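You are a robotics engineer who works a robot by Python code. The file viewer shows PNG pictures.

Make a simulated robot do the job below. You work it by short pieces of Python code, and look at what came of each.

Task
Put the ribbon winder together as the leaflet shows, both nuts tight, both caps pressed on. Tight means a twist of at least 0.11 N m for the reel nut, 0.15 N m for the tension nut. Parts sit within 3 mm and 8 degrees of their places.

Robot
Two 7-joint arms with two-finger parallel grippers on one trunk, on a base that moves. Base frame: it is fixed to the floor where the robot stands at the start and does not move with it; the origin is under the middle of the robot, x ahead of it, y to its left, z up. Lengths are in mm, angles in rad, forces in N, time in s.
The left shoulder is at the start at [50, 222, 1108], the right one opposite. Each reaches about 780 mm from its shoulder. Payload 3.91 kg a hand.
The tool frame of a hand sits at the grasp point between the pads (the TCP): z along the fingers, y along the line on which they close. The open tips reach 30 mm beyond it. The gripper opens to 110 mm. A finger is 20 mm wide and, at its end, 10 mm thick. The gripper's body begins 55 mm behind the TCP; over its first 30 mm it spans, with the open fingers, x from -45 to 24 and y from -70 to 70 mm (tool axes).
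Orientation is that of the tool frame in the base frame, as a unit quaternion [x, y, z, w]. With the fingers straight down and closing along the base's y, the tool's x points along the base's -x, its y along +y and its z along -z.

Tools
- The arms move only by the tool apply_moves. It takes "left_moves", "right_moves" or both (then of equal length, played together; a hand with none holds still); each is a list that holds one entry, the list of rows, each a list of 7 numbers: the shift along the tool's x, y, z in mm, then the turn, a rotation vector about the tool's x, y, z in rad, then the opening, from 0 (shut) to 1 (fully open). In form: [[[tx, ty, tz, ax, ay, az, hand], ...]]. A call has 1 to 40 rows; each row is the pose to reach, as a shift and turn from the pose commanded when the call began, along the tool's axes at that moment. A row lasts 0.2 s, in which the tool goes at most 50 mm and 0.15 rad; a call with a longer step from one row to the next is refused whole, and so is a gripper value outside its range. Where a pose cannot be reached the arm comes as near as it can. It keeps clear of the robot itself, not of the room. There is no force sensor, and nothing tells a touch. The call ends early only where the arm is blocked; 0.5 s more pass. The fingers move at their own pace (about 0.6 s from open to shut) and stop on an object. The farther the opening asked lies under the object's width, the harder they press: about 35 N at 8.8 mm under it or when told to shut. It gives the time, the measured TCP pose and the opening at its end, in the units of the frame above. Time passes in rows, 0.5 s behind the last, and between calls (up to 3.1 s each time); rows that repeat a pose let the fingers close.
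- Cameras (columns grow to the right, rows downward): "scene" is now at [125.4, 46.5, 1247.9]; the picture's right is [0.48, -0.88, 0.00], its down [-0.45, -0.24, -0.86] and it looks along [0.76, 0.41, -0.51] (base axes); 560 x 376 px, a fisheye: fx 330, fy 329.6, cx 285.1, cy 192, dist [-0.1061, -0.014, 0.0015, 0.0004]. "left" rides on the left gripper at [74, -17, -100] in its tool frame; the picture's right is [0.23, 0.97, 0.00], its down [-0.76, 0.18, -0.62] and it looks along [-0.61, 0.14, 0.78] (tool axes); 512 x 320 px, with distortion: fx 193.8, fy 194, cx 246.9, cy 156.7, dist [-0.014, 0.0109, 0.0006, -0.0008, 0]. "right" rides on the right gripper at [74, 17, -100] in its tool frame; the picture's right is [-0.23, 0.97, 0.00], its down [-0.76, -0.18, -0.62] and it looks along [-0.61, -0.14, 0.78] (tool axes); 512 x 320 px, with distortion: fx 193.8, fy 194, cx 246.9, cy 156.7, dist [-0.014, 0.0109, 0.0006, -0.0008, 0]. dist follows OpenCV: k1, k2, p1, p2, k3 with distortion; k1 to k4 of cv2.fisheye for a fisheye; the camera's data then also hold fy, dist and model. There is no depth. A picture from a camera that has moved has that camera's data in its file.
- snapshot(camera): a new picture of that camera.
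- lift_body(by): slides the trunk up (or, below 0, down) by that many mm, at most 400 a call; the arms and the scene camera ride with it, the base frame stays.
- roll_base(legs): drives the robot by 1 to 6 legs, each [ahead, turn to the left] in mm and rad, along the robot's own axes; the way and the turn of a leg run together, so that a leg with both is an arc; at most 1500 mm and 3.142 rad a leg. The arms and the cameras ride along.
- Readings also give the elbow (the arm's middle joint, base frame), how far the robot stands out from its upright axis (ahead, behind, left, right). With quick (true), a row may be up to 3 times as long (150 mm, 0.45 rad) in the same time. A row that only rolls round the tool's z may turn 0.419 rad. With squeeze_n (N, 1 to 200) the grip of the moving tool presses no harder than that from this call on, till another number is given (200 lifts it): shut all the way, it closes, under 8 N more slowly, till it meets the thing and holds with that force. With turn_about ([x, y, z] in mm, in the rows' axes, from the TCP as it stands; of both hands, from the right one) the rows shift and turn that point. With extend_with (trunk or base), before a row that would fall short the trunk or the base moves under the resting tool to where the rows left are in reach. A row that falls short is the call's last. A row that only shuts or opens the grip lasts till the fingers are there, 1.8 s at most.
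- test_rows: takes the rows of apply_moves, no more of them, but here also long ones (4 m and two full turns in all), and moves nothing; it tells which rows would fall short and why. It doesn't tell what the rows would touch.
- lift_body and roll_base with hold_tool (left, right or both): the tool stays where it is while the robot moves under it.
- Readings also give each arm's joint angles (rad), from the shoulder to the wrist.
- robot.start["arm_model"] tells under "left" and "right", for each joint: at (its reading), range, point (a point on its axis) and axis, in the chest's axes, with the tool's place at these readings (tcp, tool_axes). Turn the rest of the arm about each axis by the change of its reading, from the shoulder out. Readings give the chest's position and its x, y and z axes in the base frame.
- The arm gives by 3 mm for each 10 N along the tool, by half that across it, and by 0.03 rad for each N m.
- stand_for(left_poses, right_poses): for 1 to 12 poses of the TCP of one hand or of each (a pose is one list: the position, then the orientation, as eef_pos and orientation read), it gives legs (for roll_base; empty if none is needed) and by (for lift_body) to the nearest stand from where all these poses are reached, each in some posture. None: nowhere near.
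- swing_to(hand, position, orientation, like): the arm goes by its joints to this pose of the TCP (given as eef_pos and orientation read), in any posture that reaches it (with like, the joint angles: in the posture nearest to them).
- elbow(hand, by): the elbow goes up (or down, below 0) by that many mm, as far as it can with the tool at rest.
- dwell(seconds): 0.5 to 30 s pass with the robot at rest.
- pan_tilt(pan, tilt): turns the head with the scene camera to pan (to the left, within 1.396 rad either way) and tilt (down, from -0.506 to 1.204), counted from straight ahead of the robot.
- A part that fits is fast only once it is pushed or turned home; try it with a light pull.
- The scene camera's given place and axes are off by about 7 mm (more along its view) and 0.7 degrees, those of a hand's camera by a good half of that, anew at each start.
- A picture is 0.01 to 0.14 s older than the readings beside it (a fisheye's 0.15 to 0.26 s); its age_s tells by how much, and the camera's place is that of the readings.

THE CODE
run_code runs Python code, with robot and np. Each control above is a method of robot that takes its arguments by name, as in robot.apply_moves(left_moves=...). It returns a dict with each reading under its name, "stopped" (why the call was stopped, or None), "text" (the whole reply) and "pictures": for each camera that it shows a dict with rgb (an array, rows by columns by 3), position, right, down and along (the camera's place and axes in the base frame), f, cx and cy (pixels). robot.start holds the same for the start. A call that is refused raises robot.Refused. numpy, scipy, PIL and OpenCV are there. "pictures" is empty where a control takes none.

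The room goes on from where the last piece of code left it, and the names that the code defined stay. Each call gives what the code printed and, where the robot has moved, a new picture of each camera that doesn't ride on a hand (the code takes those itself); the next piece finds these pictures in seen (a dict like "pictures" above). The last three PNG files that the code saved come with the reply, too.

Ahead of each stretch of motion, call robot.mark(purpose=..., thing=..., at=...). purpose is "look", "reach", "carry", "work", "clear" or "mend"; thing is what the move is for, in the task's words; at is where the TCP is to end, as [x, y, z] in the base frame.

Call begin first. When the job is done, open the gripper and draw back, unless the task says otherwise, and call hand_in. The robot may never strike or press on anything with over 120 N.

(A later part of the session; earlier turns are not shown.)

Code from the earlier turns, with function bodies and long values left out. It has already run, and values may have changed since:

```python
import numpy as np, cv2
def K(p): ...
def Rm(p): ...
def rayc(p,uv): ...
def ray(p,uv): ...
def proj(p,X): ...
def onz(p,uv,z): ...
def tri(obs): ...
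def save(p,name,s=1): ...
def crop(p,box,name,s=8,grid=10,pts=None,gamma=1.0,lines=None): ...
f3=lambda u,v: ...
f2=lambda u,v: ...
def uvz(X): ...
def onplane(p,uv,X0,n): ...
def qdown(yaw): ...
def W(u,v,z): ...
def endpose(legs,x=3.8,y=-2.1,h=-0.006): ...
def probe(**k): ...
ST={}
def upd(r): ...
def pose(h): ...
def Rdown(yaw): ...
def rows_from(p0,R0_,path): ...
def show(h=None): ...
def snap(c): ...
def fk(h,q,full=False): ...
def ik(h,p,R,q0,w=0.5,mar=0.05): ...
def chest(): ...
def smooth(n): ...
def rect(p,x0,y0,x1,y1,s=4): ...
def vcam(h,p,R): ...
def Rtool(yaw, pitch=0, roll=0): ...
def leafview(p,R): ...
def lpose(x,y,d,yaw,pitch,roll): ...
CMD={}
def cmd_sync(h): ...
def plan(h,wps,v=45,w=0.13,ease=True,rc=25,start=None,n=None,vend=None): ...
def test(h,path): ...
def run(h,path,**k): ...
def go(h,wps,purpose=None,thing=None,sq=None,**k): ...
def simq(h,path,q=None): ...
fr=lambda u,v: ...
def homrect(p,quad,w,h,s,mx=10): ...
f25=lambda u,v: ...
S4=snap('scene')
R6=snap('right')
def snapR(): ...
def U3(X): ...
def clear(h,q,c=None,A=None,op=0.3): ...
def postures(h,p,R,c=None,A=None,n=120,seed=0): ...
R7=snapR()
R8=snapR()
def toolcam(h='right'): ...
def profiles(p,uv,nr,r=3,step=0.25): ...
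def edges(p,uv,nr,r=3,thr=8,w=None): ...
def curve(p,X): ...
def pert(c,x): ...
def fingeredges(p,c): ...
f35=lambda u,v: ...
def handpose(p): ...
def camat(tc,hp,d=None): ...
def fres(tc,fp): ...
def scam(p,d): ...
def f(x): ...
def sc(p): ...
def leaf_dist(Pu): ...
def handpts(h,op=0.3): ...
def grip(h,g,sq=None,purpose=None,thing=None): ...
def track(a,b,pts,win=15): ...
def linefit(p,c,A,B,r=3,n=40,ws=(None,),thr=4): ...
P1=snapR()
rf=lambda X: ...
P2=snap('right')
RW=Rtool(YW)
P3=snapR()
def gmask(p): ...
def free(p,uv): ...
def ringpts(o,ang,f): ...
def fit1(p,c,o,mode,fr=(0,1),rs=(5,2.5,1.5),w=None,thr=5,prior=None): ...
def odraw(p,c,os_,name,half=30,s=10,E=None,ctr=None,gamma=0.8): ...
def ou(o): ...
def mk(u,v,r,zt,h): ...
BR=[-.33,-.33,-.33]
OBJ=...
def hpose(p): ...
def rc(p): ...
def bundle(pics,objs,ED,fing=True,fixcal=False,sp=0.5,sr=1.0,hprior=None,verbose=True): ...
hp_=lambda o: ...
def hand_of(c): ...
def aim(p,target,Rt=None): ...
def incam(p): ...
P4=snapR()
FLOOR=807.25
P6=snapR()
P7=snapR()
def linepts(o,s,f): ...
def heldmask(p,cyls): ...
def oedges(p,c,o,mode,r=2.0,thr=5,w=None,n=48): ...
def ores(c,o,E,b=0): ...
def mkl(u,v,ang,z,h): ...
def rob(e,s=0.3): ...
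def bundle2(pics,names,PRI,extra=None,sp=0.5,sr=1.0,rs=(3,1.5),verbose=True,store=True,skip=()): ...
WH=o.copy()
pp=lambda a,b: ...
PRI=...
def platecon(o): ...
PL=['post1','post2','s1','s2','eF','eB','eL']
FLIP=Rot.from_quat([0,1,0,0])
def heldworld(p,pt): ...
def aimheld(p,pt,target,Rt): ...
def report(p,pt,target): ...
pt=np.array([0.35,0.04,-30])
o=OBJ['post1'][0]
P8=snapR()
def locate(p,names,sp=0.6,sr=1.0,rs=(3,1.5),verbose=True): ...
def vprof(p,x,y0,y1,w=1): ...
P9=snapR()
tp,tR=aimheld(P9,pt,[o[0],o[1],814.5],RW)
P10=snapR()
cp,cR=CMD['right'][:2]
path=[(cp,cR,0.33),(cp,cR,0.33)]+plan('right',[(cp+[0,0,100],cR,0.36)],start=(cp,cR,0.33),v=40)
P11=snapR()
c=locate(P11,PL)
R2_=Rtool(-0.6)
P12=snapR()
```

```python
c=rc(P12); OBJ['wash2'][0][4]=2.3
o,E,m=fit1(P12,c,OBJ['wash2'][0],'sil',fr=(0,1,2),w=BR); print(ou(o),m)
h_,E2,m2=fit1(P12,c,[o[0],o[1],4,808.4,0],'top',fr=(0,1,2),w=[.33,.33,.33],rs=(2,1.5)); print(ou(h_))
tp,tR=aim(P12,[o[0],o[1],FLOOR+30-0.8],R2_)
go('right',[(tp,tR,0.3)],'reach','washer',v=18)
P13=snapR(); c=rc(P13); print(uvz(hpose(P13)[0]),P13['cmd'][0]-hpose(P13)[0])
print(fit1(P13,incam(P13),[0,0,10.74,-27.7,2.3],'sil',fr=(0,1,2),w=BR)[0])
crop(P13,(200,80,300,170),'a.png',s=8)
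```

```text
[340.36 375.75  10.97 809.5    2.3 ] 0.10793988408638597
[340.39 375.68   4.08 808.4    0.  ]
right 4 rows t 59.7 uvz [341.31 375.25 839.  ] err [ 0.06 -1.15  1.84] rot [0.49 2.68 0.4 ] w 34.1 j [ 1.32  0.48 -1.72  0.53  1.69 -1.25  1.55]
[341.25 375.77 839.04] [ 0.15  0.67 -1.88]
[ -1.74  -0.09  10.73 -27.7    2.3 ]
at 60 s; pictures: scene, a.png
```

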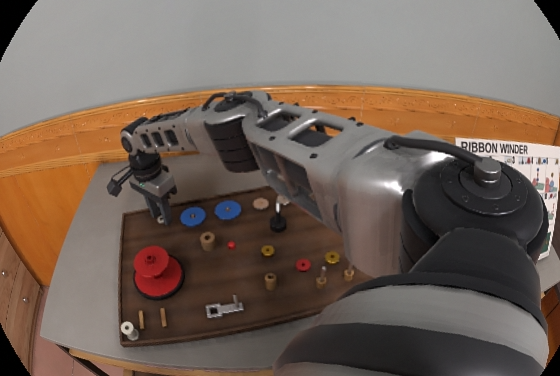

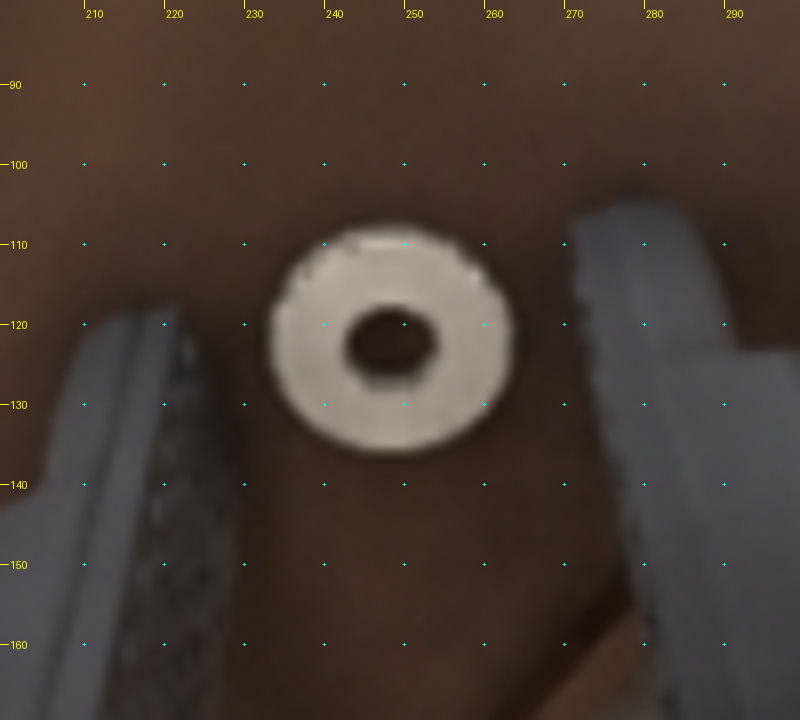

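```python
cp,cR=CMD['right'][:2]; cp=cp+(cR*FLIP.inv()).apply([-0.8,0,-1.2])
run('right',[(cp,cR,0.27),(cp,cR,0.0)],squeeze_n=15)
P14=snapR(); print(uvz(hpose(P14)[0]),P14['cmd'][0]-hpose(P14)[0],ST['right_width'])
print(fit1(P14,incam(P14),[0,0,10.74,-27.7,2.3],'sil',fr=(0,1,2),w=BR)[0])
crop(P14,(200,80,300,170),'a.png',s=8)
```

```text
right 2 rows t 60.7 uvz [340.81 375.3  839.  ] err [ 0.32 -1.5   3.04] rot [0.18 0.7  0.4 ] w 21.1 j [ 1.32  0.48 -1.72  0.53  1.68 -1.25  1.56]
[341.05 375.14 837.92] [-0.6   1.58 -1.96] 21.1
[ -1.73   0.01  10.8  -27.7    2.3 ]
at 61 s; pictures: scene, a.png
```

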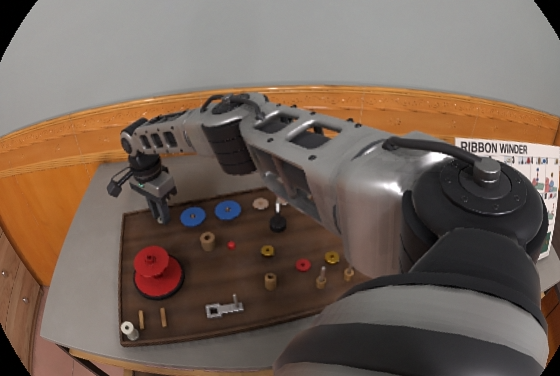

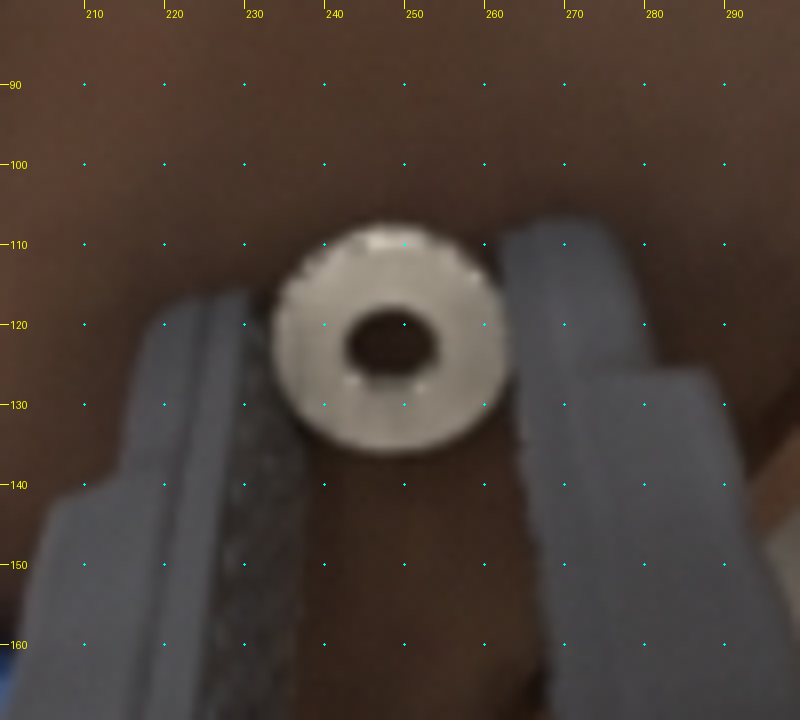

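```python
FLOOR=807.6
cp,cR=CMD['right'][:2]; o=OBJ['post2'][0]
off=np.array([-0.9,1.6,0.3])
hv=np.array([o[0],o[1],916.])+off+(RW*FLIP.inv()).apply([1.7,0,0])
pre=[(cp+[0,0,2.5],cR,0)]
path=pre+plan('right',[(cp+[0,0,70],None,0),(W(360,100,955),Rtool(-0.85),0),(W(415,-150,950),RW,0),(hv+[0,0,15],RW,0),(hv,RW,0)],start=pre[0],rc=50)
print(test('right',path),[clear('right',x[0]) for x in simq('right',path)][-8:])
robot.mark(purpose='carry',thing='washer',at=list(hv)); run('right',path); print(clear('right',ST['right_joint angles']))
P15=snapR()
WH,E,m=fit1(P15,incam(P15),[-1.7,0,10.74,-27.7,2.3],'sil',fr=(0,1,2),w=[-.8,0,-.2],rs=(2.5,1.5)); print(WH,m)
heldmask(P15,[WH]); c=locate(P15,PL); pt=np.array([WH[0],WH[1],-30]); report(P15,pt,o)
odraw(P15,c,o,'a.png',half=70,s=7,ctr=(249,90))
```

```text
every row is in reach [array([ 88.,  91., 222., 187.]), array([ 89.,  81., 192., 160.]), array([ 92.,  71., 167., 140.]), array([ 95.,  61., 149., 125.]), array([ 95.,  54., 139., 113.]), array([ 92.,  48., 136., 109.]), array([ 87.,  43., 139., 113.]), array([ 84.,  37., 139., 117.])]
right 18 rows t 64.7 uvz [ 421.51 -208.81  914.9 ] err [-0.49 -0.62 -1.4 ] rot [-1.84  0.79 -1.05] w 21.1 j [ 1.47  1.62 -1.92  0.64  1.94 -1.31  0.97]
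[ 78.  32. 140. 119.]
[ -1.96  -0.15  10.85 -27.7    2.3 ] 0.12703484240108132
located [ 0.48 -0.38  0.22  0.17 -0.49 -0.62] [('post2', 24, -0.02), ('s2', 27, -0.04), ('eF', 31, -0.22), ('eB', 21, 0.4)]
held at [ 421.02 -208.29  885.26] target minus held, hand axes [0.66 0.53] tilt [1.28 2.09] cmd-actual [-0.39  1.51  1.04]
at 65 s; pictures: scene, a.png
```

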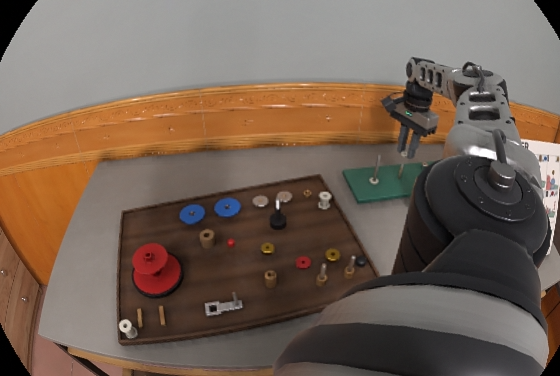

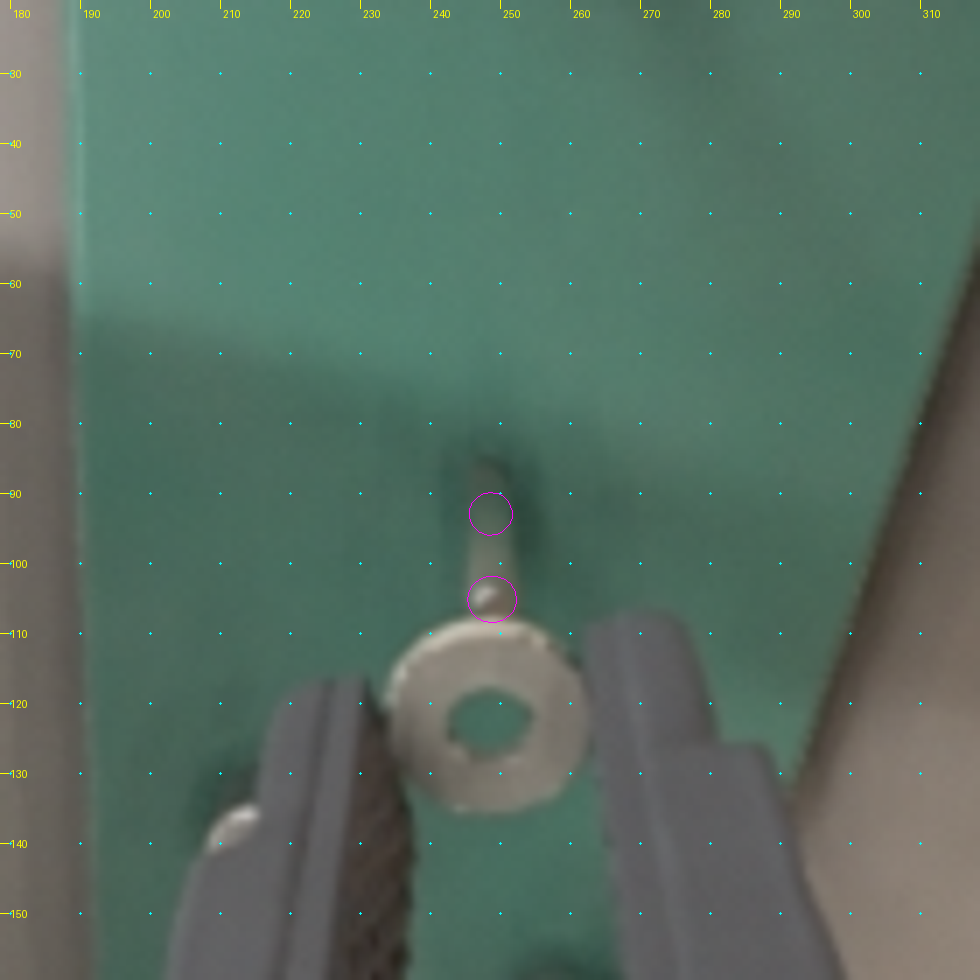

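```python
def down(h,tp,tR,zs,g):
    return [(np.r_[tp[:2],tp[2]+z],tR,g) for z in zs]
tp,tR=aimheld(P15,pt,[o[0],o[1],857],RW)
path=down('right',tp,tR,[18,7,2,-3,-10,-20,-32,-39,-41],0)
print(test('right',path),[clear('right',x[0]) for x in simq('right',path)][-1:],simq('right',path)[-1])
run('right',path); print(clear('right',ST['right_joint angles']))
P16=snapR(); heldmask(P16,[WH]); c=locate(P16,PL); report(P16,pt,o)
crop(P16,(190,70,310,200),'a.png',s=7)
```

```text
every row is in reach [array([ 63.,  12., 141., 107.])] (array([ 1.1 ,  1.44, -2.13,  0.44,  2.54, -1.13,  0.8 ]), np.float64(0.00035565439851047826), array([ 169.95, -118.19, 1143.49]))
right 9 rows t 66.9 uvz [ 424.58 -209.73  847.3 ] err [ 1.91 -0.45  0.26] rot [-0.77 -5.81  0.71] w 21.1 j [ 1.02  1.41 -2.12  0.4   2.61 -1.13  0.77]
[ 64.  12. 140. 107.]
located [-0.81  0.14  0.    0.36 -0.55 -0.35] [('post2', 39, -0.04), ('eF', 30, -0.12), ('eB', 21, 0.26)]
held at [ 421.95 -208.04  817.09] target minus held, hand axes [ 0.46 -0.41] tilt [-7.22 -1.17] cmd-actual [-0.15  0.92 -0.06]
at 67 s; pictures: scene, a.png
```

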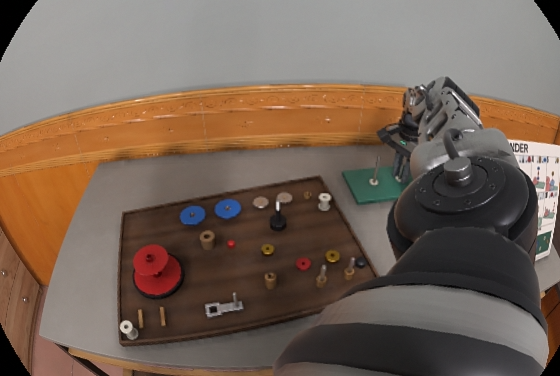

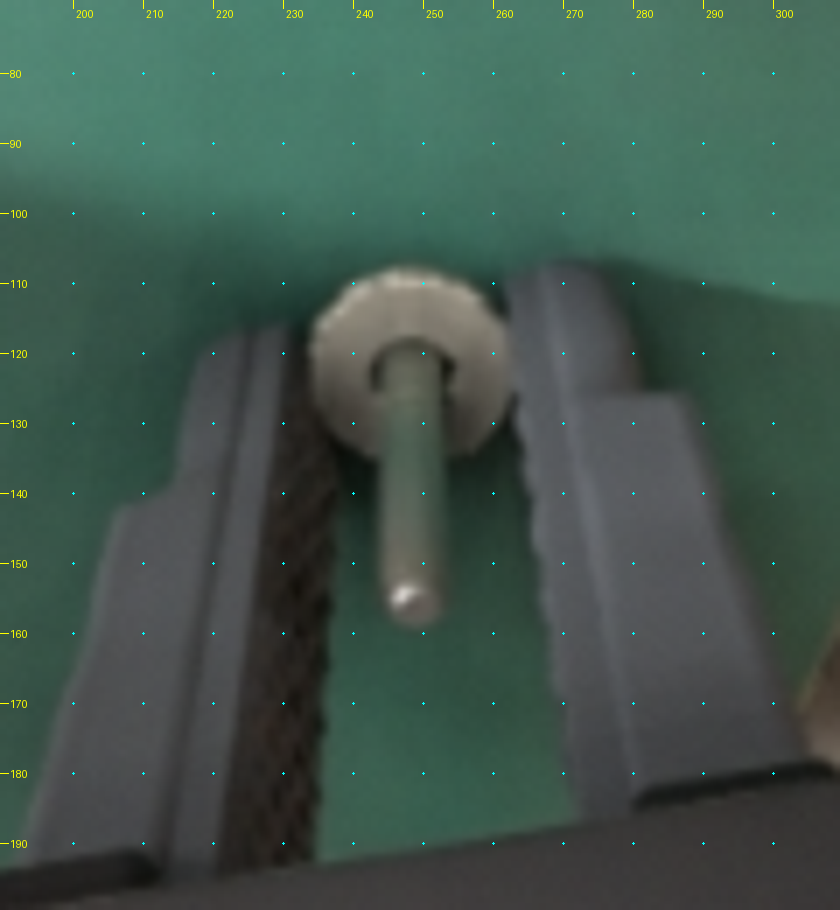

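```python
def release(h,g,dz,thing,to=None,v=40):
    cp,cR=CMD[h][:2]
    path=[(cp,cR,g),(cp,cR,g)]+plan(h,[(cp+[0,0,dz],cR,g)]+(to or []),start=(cp,cR,g),v=v)
    t=test(h,path)
    if 'every row' not in t: raise Exception(t)
    robot.mark(purpose='clear',thing=thing,at=[float(x) for x in path[-1][0]])
    return run(h,path)
release('right',0.36,60,'washer',to=[(W(412,-170,945),RW,0.45)])
P17=snapR(); c=locate(P17,PL)
ims=[np.array(crop(P17,(170,20,330,180),None,s=5,grid=0))]
for p in (R7,R8,P3,P4):
    c=rc(p); m=proj(c,W(304,112,845)); ims.append(np.array(crop(p,(round(m[0])-40,round(m[1])-40,round(m[0])+40,round(m[1])+40),None,s=5,gamma=0.55)))
save(np.hstack([ims[0],np.vstack(ims[1:3]),np.vstack(ims[3:5])]),'a.png')
crop(S4,(250,158,282,202),'b.png',s=16,gamma=0.55)
```

```text
right 7 rows t 68.9 uvz [ 410.57 -172.13  943.6 ] err [-0.75 -2.45 -1.4 ] rot [ 0.53 -8.93 -1.05] w 49.3 j [ 1.51  1.74 -1.75  0.94  1.72 -1.37  1.2 ]
located [ 0.19 -0.38  0.33  0.25 -0.29 -0.09] [('post1', 40, -0.15), ('post2', 43, -0.02), ('s1', 14, -0.03), ('s2', 28, -0.15), ('eF', 23, -0.01), ('eB', 32, 0.25)]
at 69 s; pictures: scene, a.png, b.png
```

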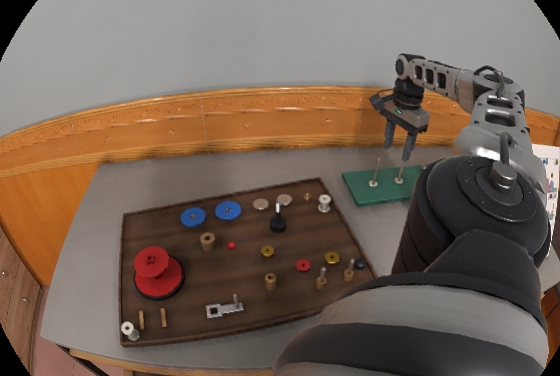

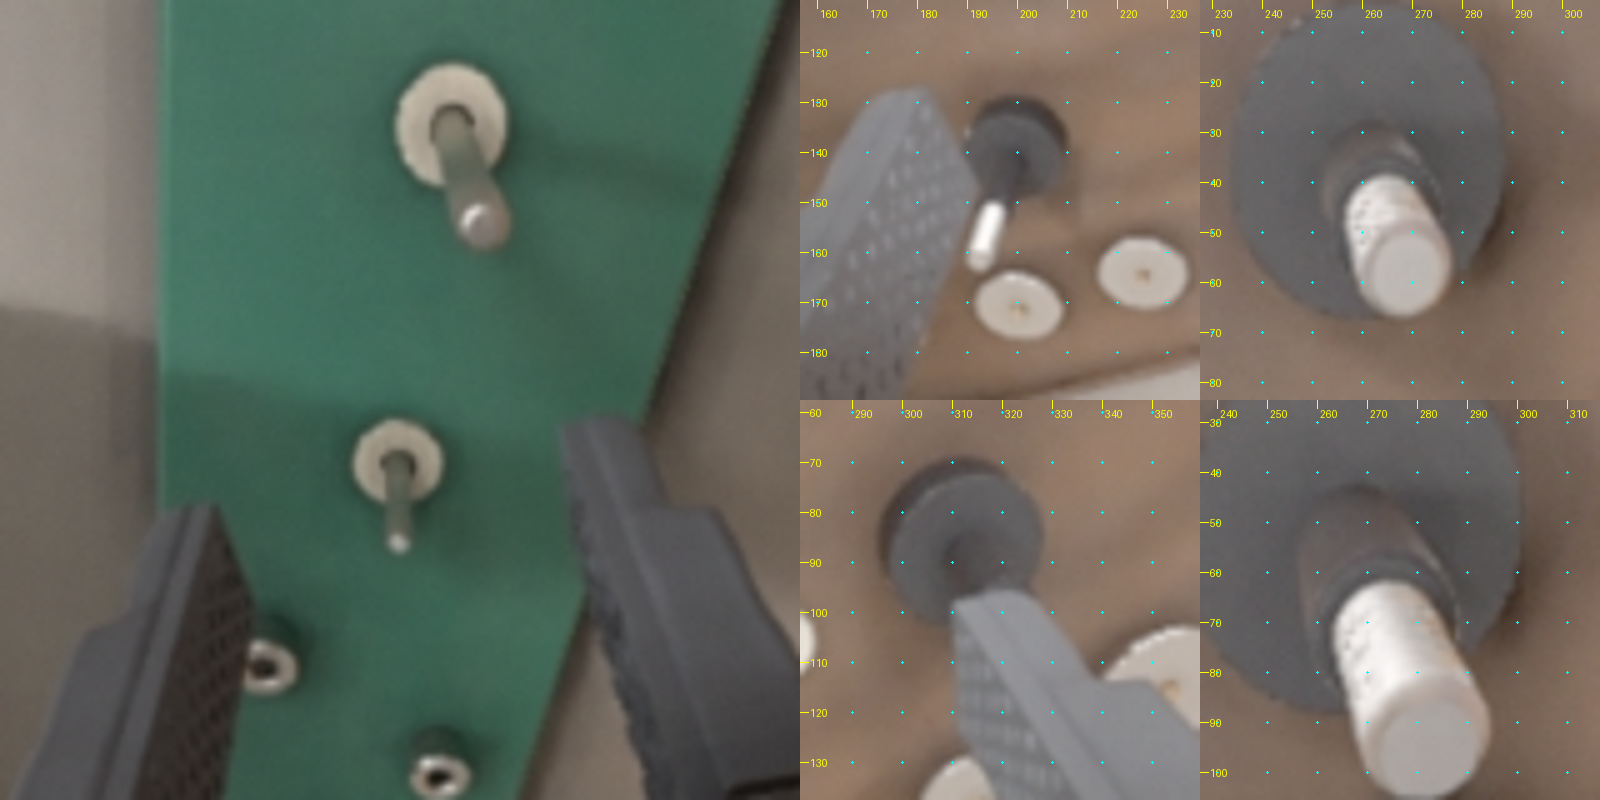

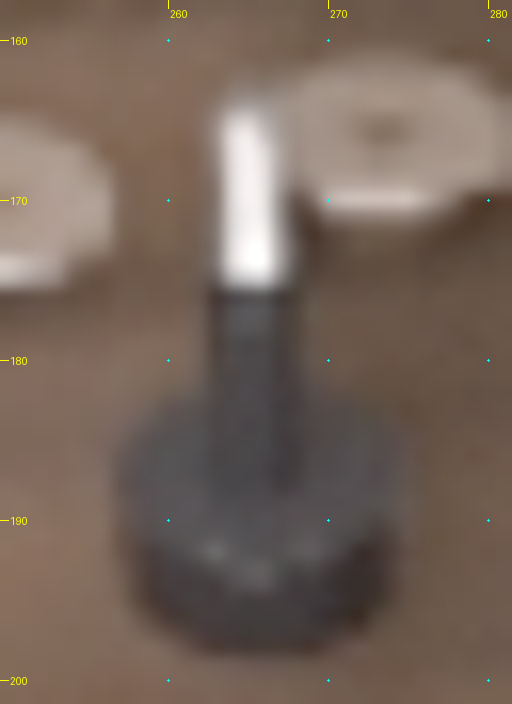

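```python
X,e=tri([(rc(P3),(268.2,58.5)),(rc(P4),(281.3,95.7)),(rc(R7),(192.7,161.7)),(rc(R6),f3(430,341))]); print(uvz(X),e)
RB=[.6,0,-.6]
OBJ.update(drum=(np.r_[X[:2],17.5,825,17.4],'sil',RB),stud=(np.r_[X[:2],4,X[2]-1,20],'rod',BR))
PRI.update(drum=(2,2,1.5,4,3),stud=(2,2,.4,3,.01))
for n in ('wash1','td1','td2','nutR','pad','bd1','bd2','nutT','core','roll1','handle','flange'): PRI[n]=(.3,.3,.1,.3,.3)
cs,Ob,ED2=bundle2([R6,R7,R8,P3,P4],['drum','stud','wash1','td1','td2','bd1','nutT'],PRI,extra=lambda o:[(o['drum'][0]-o['stud'][0])/.05,(o['drum'][1]-o['stud'][1])/.05,(o['drum'][3]-o['drum'][4]-FLOOR)/.3],store=False)
for n in('drum','stud'): OBJ[n]=(Ob[n][:5],)+OBJ[n][1:]
d=Ob['drum']
save(np.hstack([np.array(odraw(p,c,[d[:5],Ob['stud'][:5],np.r_[d[:2],5.4,857,32]],None,half=40,s=6,ctr=proj(c,[d[0],d[1],845]),gamma=.55)) for p,c in zip([R7,P3,P4],[cs[1],cs[3],cs[4]])]),'a.png')
o1,o2=OBJ['post1'][0],OBJ['post2'][0]
OBJ.update(w1=(np.r_[o1[:2],10.74,816,2.3],'sil',[-.8,0,-.2]),w2=(np.r_[o2[:2],10.74,816,2.3],'sil',[-.8,0,-.2]))
PRI.update(w1=(1,1,.05,2,.1),w2=(1,1,.05,2,.1))
PP=[P1,P2,P6,P7,P8,P10,P11,P15,P16,P17]
sk=[(i,'w1') for i in range(6)]+[(i,'w2') for i in range(9)]
cs,Ob,ED2=bundle2(PP,PL+['w1','w2'],PRI,extra=lambda o:platecon(o)+[(o['w1'][3]-o['w2'][3])/.05,(o['w1'][3]-2.3-o['eF'][3]-0.5)/.5],rs=(2,1.5),skip=sk)
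```

```text
[301.63 111.31 877.79] [array([ 0.5, -0.7]), array([ 0.8, -0.8]), array([-0.4,  0.1]), array([ 0. , -0.1])]
[[-0.14  0.37 -0.35  0.72  0.59  0.37]
 [ 0.47 -0.02  0.4  -0.15 -1.03  0.12]
 [-0.02  0.02 -0.23  0.24  0.28 -0.64]
 [-0.22 -0.15  0.33  0.76  0.4   0.53]
 [-0.12 -1.05  0.23 -0.08 -0.02  0.18]]
drum [301.48 111.25  17.57 823.53  16.07  -0.04] [0.18 0.14 0.12 0.65] [(0, 47, 0.17), (1, 35, 0.2), (2, 39, 0.24), (3, 46, 0.18), (4, 34, 0.28)]
stud [301.49 111.28   3.93 876.45  20.     0.02] [0.18 0.14 0.05 0.4 ] [(0, 56, 0.11), (1, 33, 0.35), (3, 56, 0.12), (4, 46, 0.09)]
wash1 [304.87  60.62  10.74 809.57   1.56   0.12] [0.16 0.16 0.08 0.24] [(0, 52, 0.09), (2, 52, 0.09), (3, 52, 0.11), (4, 52, 0.17)]
td1 [375.14  91.04  16.61 818.67   1.05   0.17] [0.2  0.14 0.07 0.23] [(0, 52, 0.11), (1, 52, 0.07), (2, 25, 0.09), (3, 52, 0.09), (4, 52, 0.08)]
td2 [364.84 144.76  16.61 818.6    1.29   0.22] [0.19 0.15 0.08 0.24] [(0, 24, 0.08), (1, 52, 0.07), (2, 22, 0.1), (3, 26, 0.11), (4, 29, 0.15)]
bd1 [350.29 218.44  28.6  819.06   2.73   0.19] [0.19 0.18 0.09 0.24] [(0, 52, 0.07), (1, 52, 0.06), (2, 52, 0.12)]
nutT [227.01 137.61  12.36 819.16   9.     0.06] [0.17 0.16 0.09 0.26] [(0, 52, 0.15), (1, 52, 0.16), (2, 27, 0.11)]
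[[-0.7   0.43 -0.37 -0.24 -0.02  0.14]
 [ 0.06 -0.1  -0.37  0.67 -0.08  0.34]
 [-0.14  1.02  0.29  0.35 -0.04  0.12]
 [ 0.82  0.2   0.09  0.02 -0.3   0.14]
 [ 0.48 -0.42 -0.   -0.26 -0.08  0.02]
 [-0.06 -0.42  0.6  -0.08 -0.08  0.23]
 [-0.75 -0.44 -0.33 -0.41  0.16 -0.12]
 [ 0.57 -0.25 -0.04  0.08 -0.47 -0.54]
 [-0.55 -0.11 -0.28 -0.17  0.   -0.22]
 [ 0.12 -0.02  0.22  0.22 -0.07  0.07]]
post1 [ 415.53 -134.26    3.97  891.27   60.      0.05] [0.23 0.27 0.13 0.69] [(0, 54, 0.11), (1, 50, 0.13), (3, 33, 0.15), (4, 15, 0.15), (5, 16, 0.27), (6, 49, 0.09), (9, 40, 0.15)]
post2 [ 421.8  -207.88    3.01  856.41   28.      0.01] [0.29 0.46 0.13 0.68] [(0, 52, 0.19), (1, 52, 0.09), (2, 55, 0.26), (3, 19, 0.09), (4, 14, 0.08), (6, 50, 0.1), (7, 26, 0.12), (8, 39, 0.21), (9, 43, 0.23)]
s1 [ 399.22 -270.92    8.83  828.88   14.     -0.07] [0.47 0.88 0.3  1.01] [(0, 16, 0.29), (9, 14, 0.23)]
s2 [ 457.69 -301.83    8.83  828.88   14.      0.07] [0.61 0.87 0.3  1.01] [(0, 28, 0.06), (1, 28, 0.13), (7, 26, 0.15), (9, 28, 0.1)]
eF [ 356.65 -139.73   -1.2   813.63   11.99    0.27] [0.77 1.86 0.   0.56] [(0, 25, 0.11), (1, 30, 0.09), (2, 13, 0.19), (3, 32, 0.13), (4, 33, 0.08), (5, 29, 0.13), (6, 28, 0.11), (7, 31, 0.14), (8, 28, 0.1), (9, 23, 0.1)]
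eB [ 474.03 -128.89    1.95  813.62   11.99   -0.08] [0.79 1.86 0.   0.56] [(0, 44, 0.16), (1, 47, 0.09), (2, 16, 0.16), (3, 21, 0.04), (4, 18, 0.12), (5, 18, 0.09), (6, 29, 0.08), (7, 21, 0.14), (8, 21, 0.1), (9, 32, 0.14)]
eL [409.6  -70.61   3.52 813.64  11.98  -0.14] [1.86 0.77 0.   0.56] [(1, 41, 0.11), (2, 60, 0.24), (3, 56, 0.1), (4, 52, 0.09), (5, 60, 0.14), (6, 53, 0.09)]
w1 [ 415.56 -134.36   10.74  816.93    2.29    0.16] [0.19 0.2  0.05 0.59] [(6, 49, 0.11), (7, 17, 0.1), (8, 18, 0.13), (9, 46, 0.12)]
w2 [ 422.39 -209.41   10.74  816.93    2.3     0.1 ] [0.28 0.37 0.05 0.6 ] [(9, 52, 0.13)]
at 69 s; pictures: a.png
```

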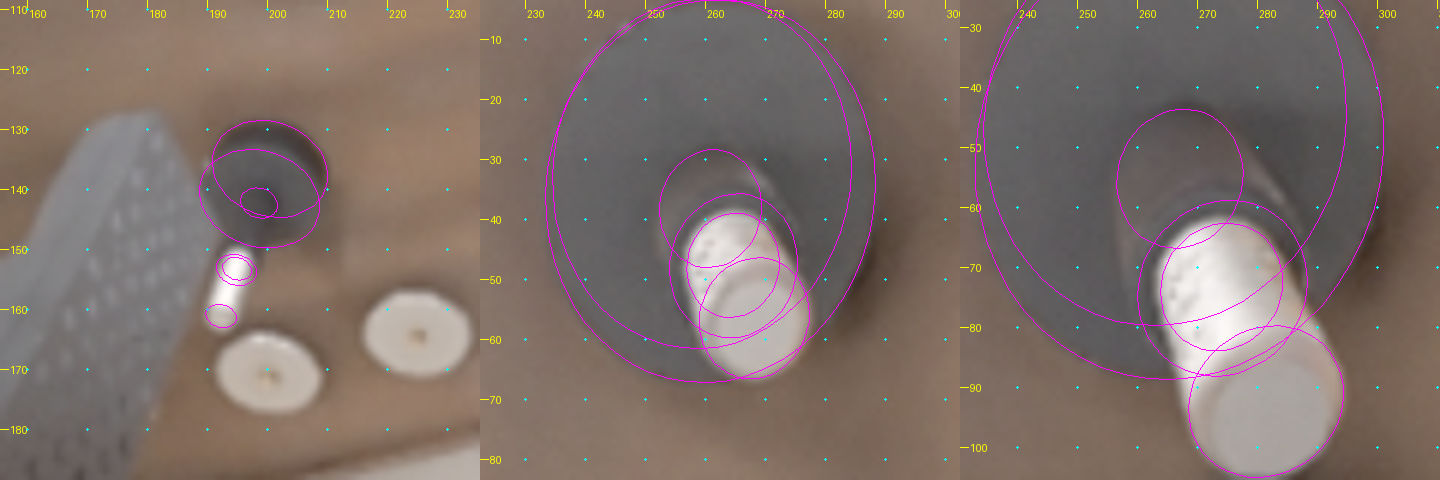

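```python
OFF=np.array([-0.6,1.3,0.4])
d=OBJ['drum'][0]; gp=np.array([d[0],d[1],858.])+OFF
go('right',[(W(330,60,945),RW,0.3),(gp+[0,0,60],RW,0.27),(gp,RW,0.25)],'reach','spindle',rc=35)
P18=snapR(); c=locate(P18,['td1','td2','nutR','pad','roll1','bd1']); hp=hand_of(c); print(uvz(hp[0]),P18['cmd'][0]-hp[0])
report(P18,np.array([0,0,-30.]),d)
crop(P18,(170,50,330,200),'a.png',s=6,gamma=.7)
```

```text
right 10 rows t 71.3 uvz [300.53 111.88 857.  ] err [-0.49 -0.97 -1.4 ] rot [ 3.68 -1.57  1.58] w 28.2 j [ 1.26  1.46 -1.7   1.67  1.49 -1.13  2.23]
located [ 0.68  0.3  -0.08  0.75 -1.21 -0.82] [('td1', 31, -0.2), ('td2', 52, -0.06), ('nutR', 52, -0.6), ('pad', 52, 0.02), ('bd1', 12, -1.05)]
[301.39 112.07 856.18] [-0.28  0.54  2.22]
held at [301.51 112.11 826.18] target minus held, hand axes [ 0.75 -0.42] tilt [-3.35 -2.37] cmd-actual [-0.28  0.54  2.22]
at 71 s; pictures: scene, a.png
```

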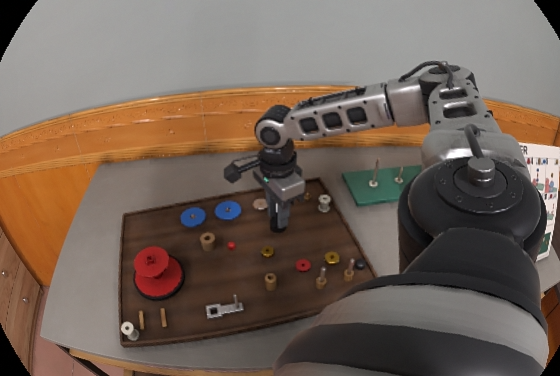

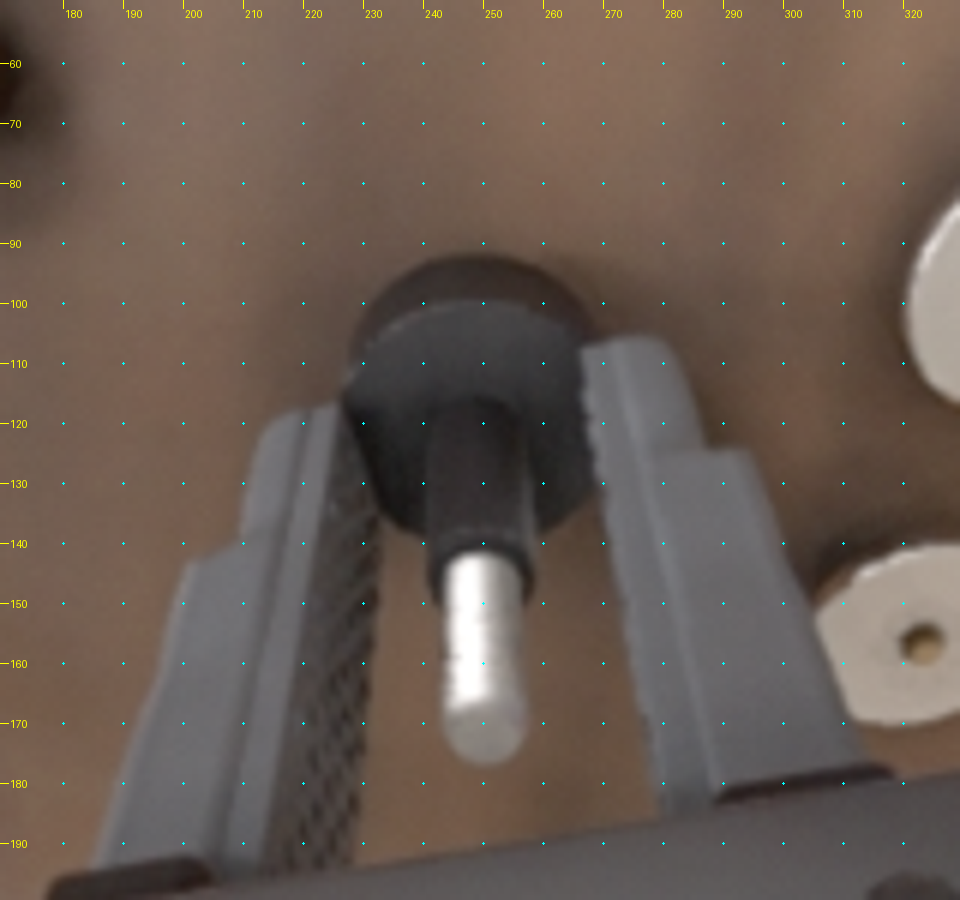

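```python
grip('right',0.0,sq=30)
P19=snapR(); c=locate(P19,['td1','td2','nutR','pad','roll1','bd1']); hz=hand_of(c)[0][2]; zb=FLOOR-hz; print(hz,zb)
def fitheld(p,o,mode,w,fr=(0,1),rs=(3,2,1.5)):
    o2,E,m=fit1(p,incam(p),o,mode,fr=fr,w=w,rs=rs,thr=3); print(mode,o2,len(E[0]),round(m,2)); return o2,E
a,Ea=fitheld(P19,[0,0,17.57,zb+16,16],'sil',None); b,Eb=fitheld(P19,[0,0,3.95,zb+68.9,20],'rod',BR)
o=OBJ['post2'][0]; cp=CMD['right'][0]
hv=np.array([o[0],o[1],857.4+12-zb])+OFF-(RW*FLIP.inv()).apply([a[0],a[1],0])
go('right',[(cp+[0,0,70],None,0),(W(370,-30,965),RW,0),(W(412,-130,968),RW,0),(hv+[0,0,30],RW,0),(hv,RW,0)],'carry','spindle',rc=30)
P20=snapR()
a,Ea=fitheld(P20,a,'sil',None); b,Eb=fitheld(P20,b,'rod',BR)
heldmask(P20,[a,b,np.r_[a[:2],5.5,zb+48,32]]); PL=PL+['w1','w2']; c=locate(P20,PL); pt=np.array([a[0],a[1],zb]); report(P20,pt,o)
crop(P20,(170,0,330,200),'a.png',s=6,gamma=.7,pts=np.vstack([Ea[3],Eb[3]]))
```

```text
right 1 rows t 72.1 uvz [300.58 112.38 858.  ] err [-0.59 -0.47 -0.4 ] rot [ 2.1  -5.25  5.26] w 11.1 j [ 1.26  1.46 -1.7   1.67  1.49 -1.14  2.23]
located [ 0.27 -0.4  -1.38  0.86 -1.14 -0.96] [('td1', 52, -0.1), ('td2', 52, -0.09), ('nutR', 52, -0.47), ('pad', 52, -0.02), ('bd1', 12, -0.96)]
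856.9376424010699 -49.33764240106984
sil [  0.46   0.11  17.57 -33.34  16.  ] 25 0.06
Traceback (most recent call last):
  File "code61", line 6, in <module>
    a,Ea=fitheld(P19,[0,0,17.57,zb+16,16],'sil',None); b,Eb=fitheld(P19,[0,0,3.95,zb+68.9,20],'rod',BR)
                                                            ~~~~~~~^^^^^^^^^^^^^^^^^^^^^^^^^^^^^^^^^^^^
  File "code61", line 5, in fitheld
    o2,E,m=fit1(p,incam(p),o,mode,fr=fr,w=w,rs=rs,thr=3); print(mode,o2,len(E[0]),round(m,2)); return o2,E
                                                                            ~^^^
TypeError: 'NoneType' object is not subscriptable
at 72 s; pictures: scene
```

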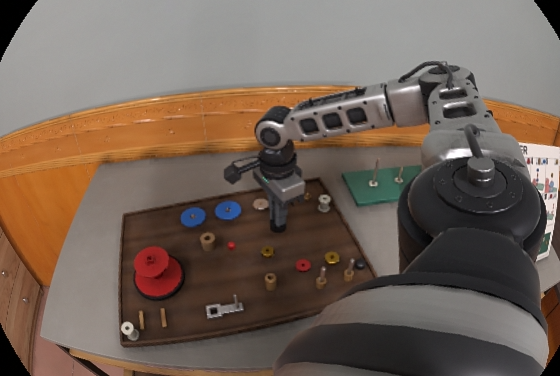

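```python
o=OBJ['post2'][0]; cp=CMD['right'][0]
hv=np.array([o[0],o[1],857.4+12-zb])+OFF-(RW*FLIP.inv()).apply([a[0],a[1],0])
go('right',[(cp+[0,0,70],None,0),(W(370,-30,965),RW,0),(W(412,-130,968),RW,0),(hv+[0,0,30],RW,0),(hv,RW,0)],'carry','spindle',rc=30)
P20=snapR()
a,Ea=fitheld(P20,a,'sil',None); b=np.r_[a[:2],3.95,zb+68.9,20]
heldmask(P20,[a,b,np.r_[a[:2],5.5,zb+48,32]]); PL=['post1','post2','s1','s2','eF','eB','eL','w1','w2']; c=locate(P20,PL); pt=np.array([a[0],a[1],zb]); report(P20,pt,o)
save(np.hstack([np.array(odraw(p,incam(p),[a,b],None,half=65,s=6,ctr=(249,120),gamma=.7)) for p in (P19,P20)]),'a.png')
```

```text
right 12 rows t 75.1 uvz [ 419.95 -208.45  918.5 ] err [-0.61 -2.64 -0.64] rot [ 2.1  -5.25  5.26] w 11.0 j [ 1.27  1.63 -1.78  0.67  2.   -1.28  0.97]
sil [  0.5    0.07  17.57 -33.34  16.  ] 25 0.08
located [ 0.22 -0.1  -0.14  0.   -0.12 -0.07] [('eF', 44, -0.17), ('eB', 25, 0.02), ('w1', 20, -0.11), ('w2', 25, -0.2)]
held at [ 420.97 -208.26  869.02] target minus held, hand axes [0.04 0.92] tilt [-3.65 -1.77] cmd-actual [0.27 1.93 0.78]
at 75 s; pictures: scene, a.png
```

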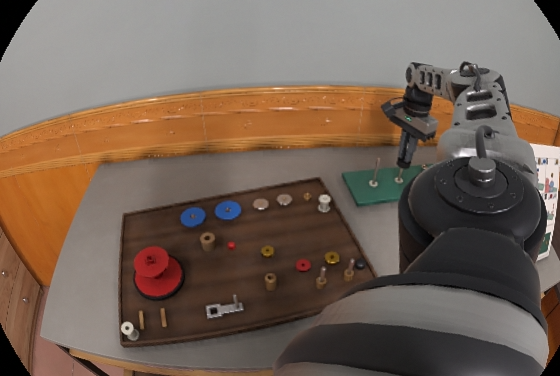

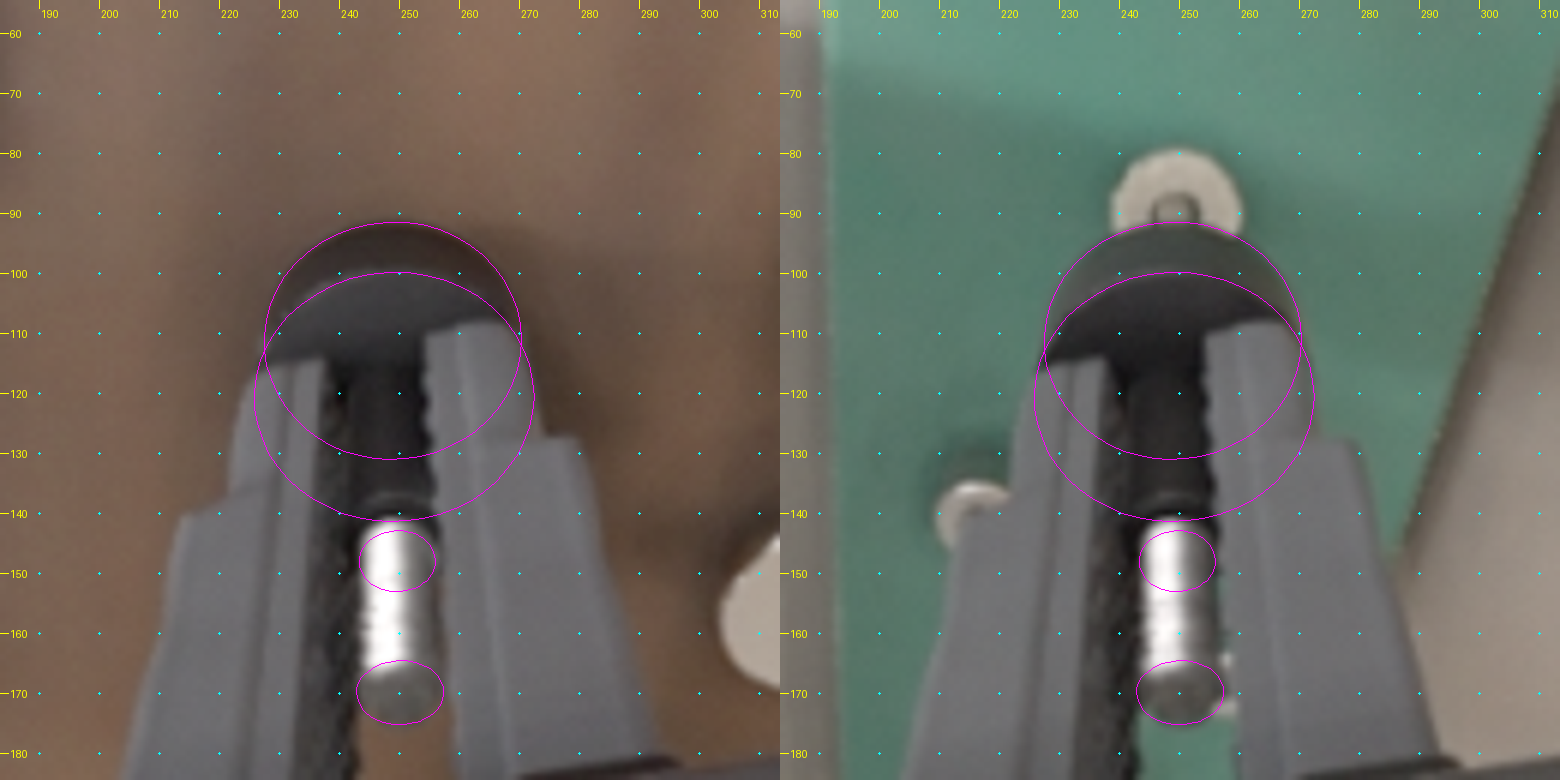

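```python
tp,tR=aimheld(P20,pt,[o[0],o[1],857.4],RW)
run('right',down('right',tp,tR,[6,2,-1,-4,-7],0))
P21=snapR(); a2,Ea=fitheld(P21,a,'sil',None); heldmask(P21,[a,b]); c=locate(P21,PL); report(P21,pt,o)
```

```text
right 5 rows t 76.6 uvz [ 421.19 -207.78  900.6 ] err [-0.48 -2.33  0.08] rot [ 1.25  5.27 -0.91] w 11.0 j [ 1.21  1.57 -1.85  0.59  2.13 -1.24  0.93]
sil [  0.49   0.13  17.57 -33.34  16.  ] 25 0.1
located [-0.05  0.84 -0.37  0.19  0.03 -0.06] [('eF', 40, -0.07), ('eB', 25, -0.15), ('w1', 20, -0.35), ('w2', 14, -0.13)]
held at [ 422.06 -207.42  850.66] target minus held, hand axes [ 0.3  -0.43] tilt [6.25 0.43] cmd-actual [-0.15  1.4   0.52]
at 77 s; pictures: scene
```

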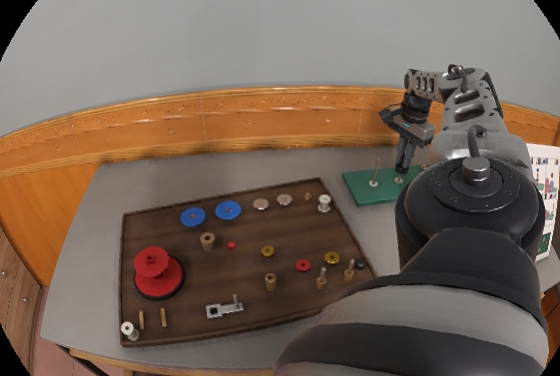

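```python
tp=CMD['right'][0].copy(); tp[2]+=816.9-heldworld(P21,pt)[2]
run('right',down('right',tp,RW,[26,16,8,3,0,-2.5],0)); print(clear('right',ST['right_joint angles']))
P22=snapR(); a2,Ea=fitheld(P22,a,'sil',None); heldmask(P22,[a,b]); c=locate(P22,PL); report(P22,pt,o)
save(P22['rgb'][:215,60:450],'a.png',3.5)
```

```text
right 6 rows t 78.1 uvz [ 421.32 -206.67  868.5 ] err [-0.68 -1.23  4.25] rot [ 5.52 -2.36 -5.51] w 11.0 j [ 1.05  1.48 -1.94  0.49  2.38 -1.16  0.85]
[ 73.  20. 137. 110.]
sil [  0.38   0.15  17.57 -33.34  16.  ] 25 0.05
located [ 0.04  0.38  0.18 -0.2  -0.93  0.32] [('post1', 13, -0.28), ('eF', 33, -0.07), ('eB', 25, 0.29), ('w1', 22, 0.16)]
held at [ 422.09 -206.91  818.9 ] target minus held, hand axes [ 0.73 -0.69] tilt [-3.61 -3.32] cmd-actual [ 0.45  1.09 -3.98]
at 78 s; pictures: scene, a.png
```

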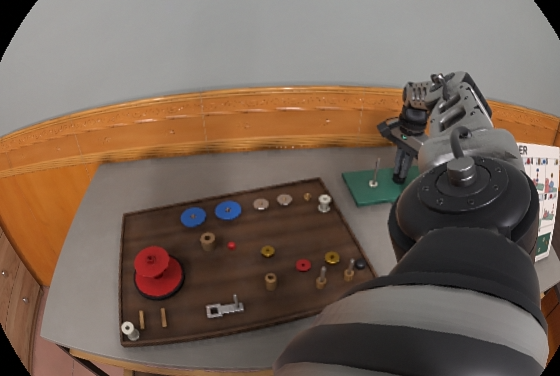

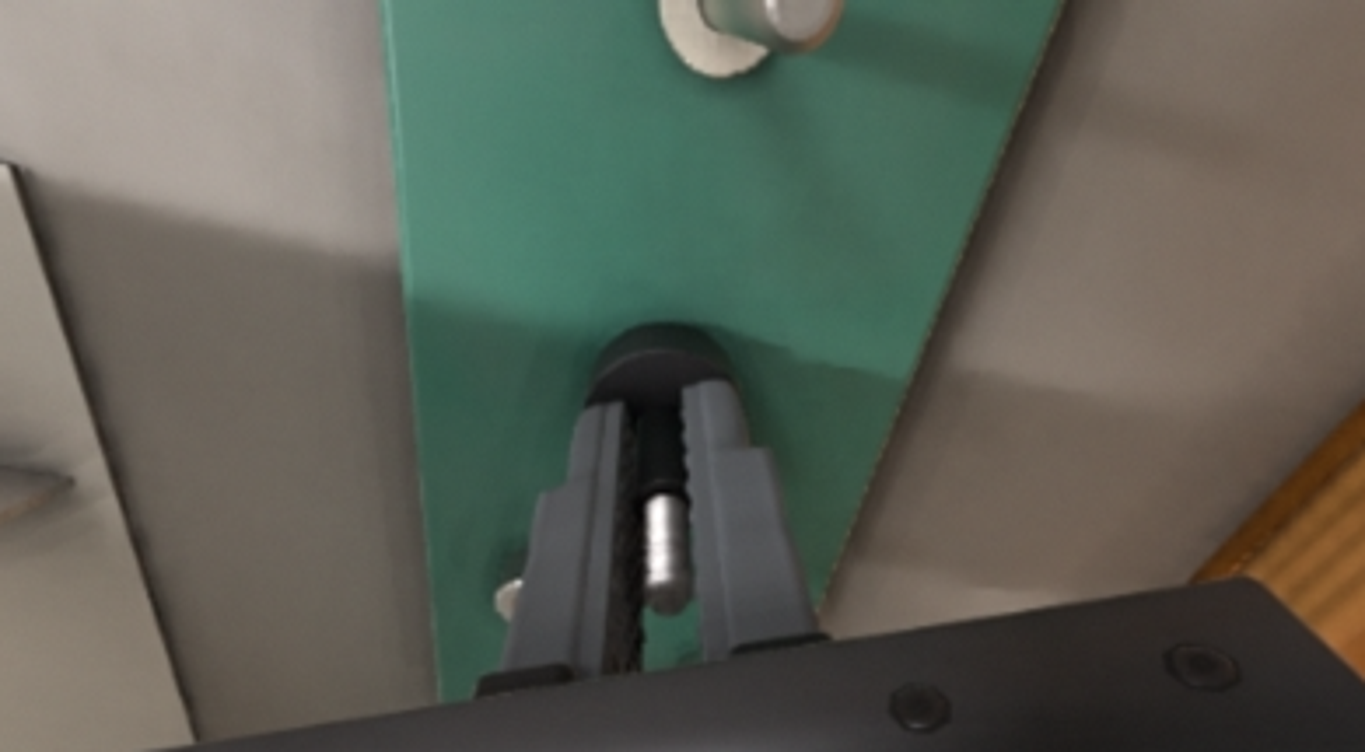

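```python
cp,cR=CMD['right'][:2]
robot.mark(purpose='work',thing='spindle',at=list(cp-[0,0,4]))
run('right',[(cp-[0,0,4],cR,0)])
P23=snapR(); a2,Ea=fitheld(P23,a,'sil',None); heldmask(P23,[a,b]); c=locate(P23,PL); report(P23,pt,o)
```

```text
right 1 rows t 78.5 uvz [ 421.32 -206.67  868.5 ] err [-0.68 -1.23  8.25] rot [ 3.94 -6.04 -5.51] w 11.1 j [ 1.03  1.47 -1.94  0.47  2.41 -1.16  0.83]
sil [  0.36   0.07  17.57 -33.34  16.  ] 24 0.08
located [ 0.06  0.41  0.25 -0.26 -0.78 -0.07] [('post1', 13, -0.26), ('eF', 33, 0.01), ('eB', 25, 0.18), ('w1', 21, 0.17)]
held at [ 422.2  -206.91  818.92] target minus held, hand axes [ 0.69 -0.78] tilt [-5.84 -3.66] cmd-actual [ 0.45  1.07 -8.  ]
at 78 s; pictures: scene
```

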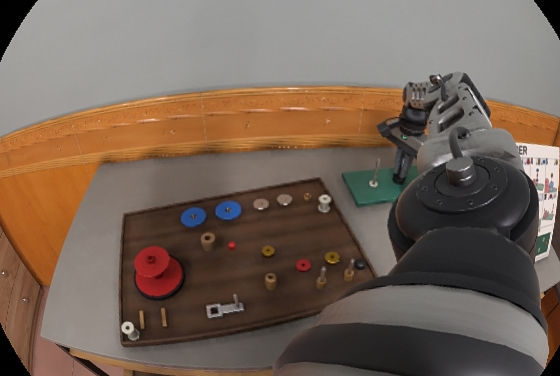

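```python
def release(h,g,dz,thing,to=None,v=40,unload=0.,rc_=25):
    cp,cR,g0=CMD[h]; cp=cp+[0,0,unload]
    path=([(cp,cR,g0)] if unload else [])+[(cp,cR,g),(cp,cR,g)]+plan(h,[(cp+[0,0,dz],cR,g)]+(to or []),start=(cp,cR,g),v=v,rc=rc_)
    t=test(h,path)
    if 'every row' not in t: raise Exception(t)
    robot.mark(purpose='clear',thing=thing,at=[float(x) for x in path[-1][0]])
    return run(h,path)
release('right',0.3,65,'spindle',to=[(W(405,-160,958),RW,0.5)],unload=7.5)
P24=snapR(); c=locate(P24,['post1','s1','s2','eF','eB','eL','w1'])
R3_=Rtool(-0.45); fo=OBJ['flange'][0]
go('right',[(W(260,150,965),Rtool(-0.8),0.8),(np.array([fo[0],fo[1],925.])+OFF,R3_,0.9)],'reach','drive wheel',rc=80)
P25=snapR()
save(np.vstack([P24['rgb'][:215,60:450],P25['rgb'][:215,60:450]]),'a.png',3.5)
```

```text
right 8 rows t 80.7 uvz [ 405.16 -160.6   958.4 ] err [ 0.32 -0.53  0.4 ] rot [0.   0.   3.42] w 55.0 j [ 1.29  1.77 -1.55  1.02  1.75 -1.38  1.25]
located [-0.    0.3  -1.41  0.75 -0.39  0.15] [('post1', 44, -0.21), ('s1', 28, -0.37), ('s2', 28, -0.08), ('eF', 23, -0.39), ('eB', 35, -0.01), ('w1', 46, -0.24)]
right 14 rows t 84.0 uvz [177.84 354.69 922.6 ] err [ 1.24 -2.41 -2.8 ] rot [-2.31 -3.83 -3.13] w 98.7 j [ 1.34  0.82 -1.5   1.64  1.41 -1.49  2.18]
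at 84 s; pictures: scene, a.png
```

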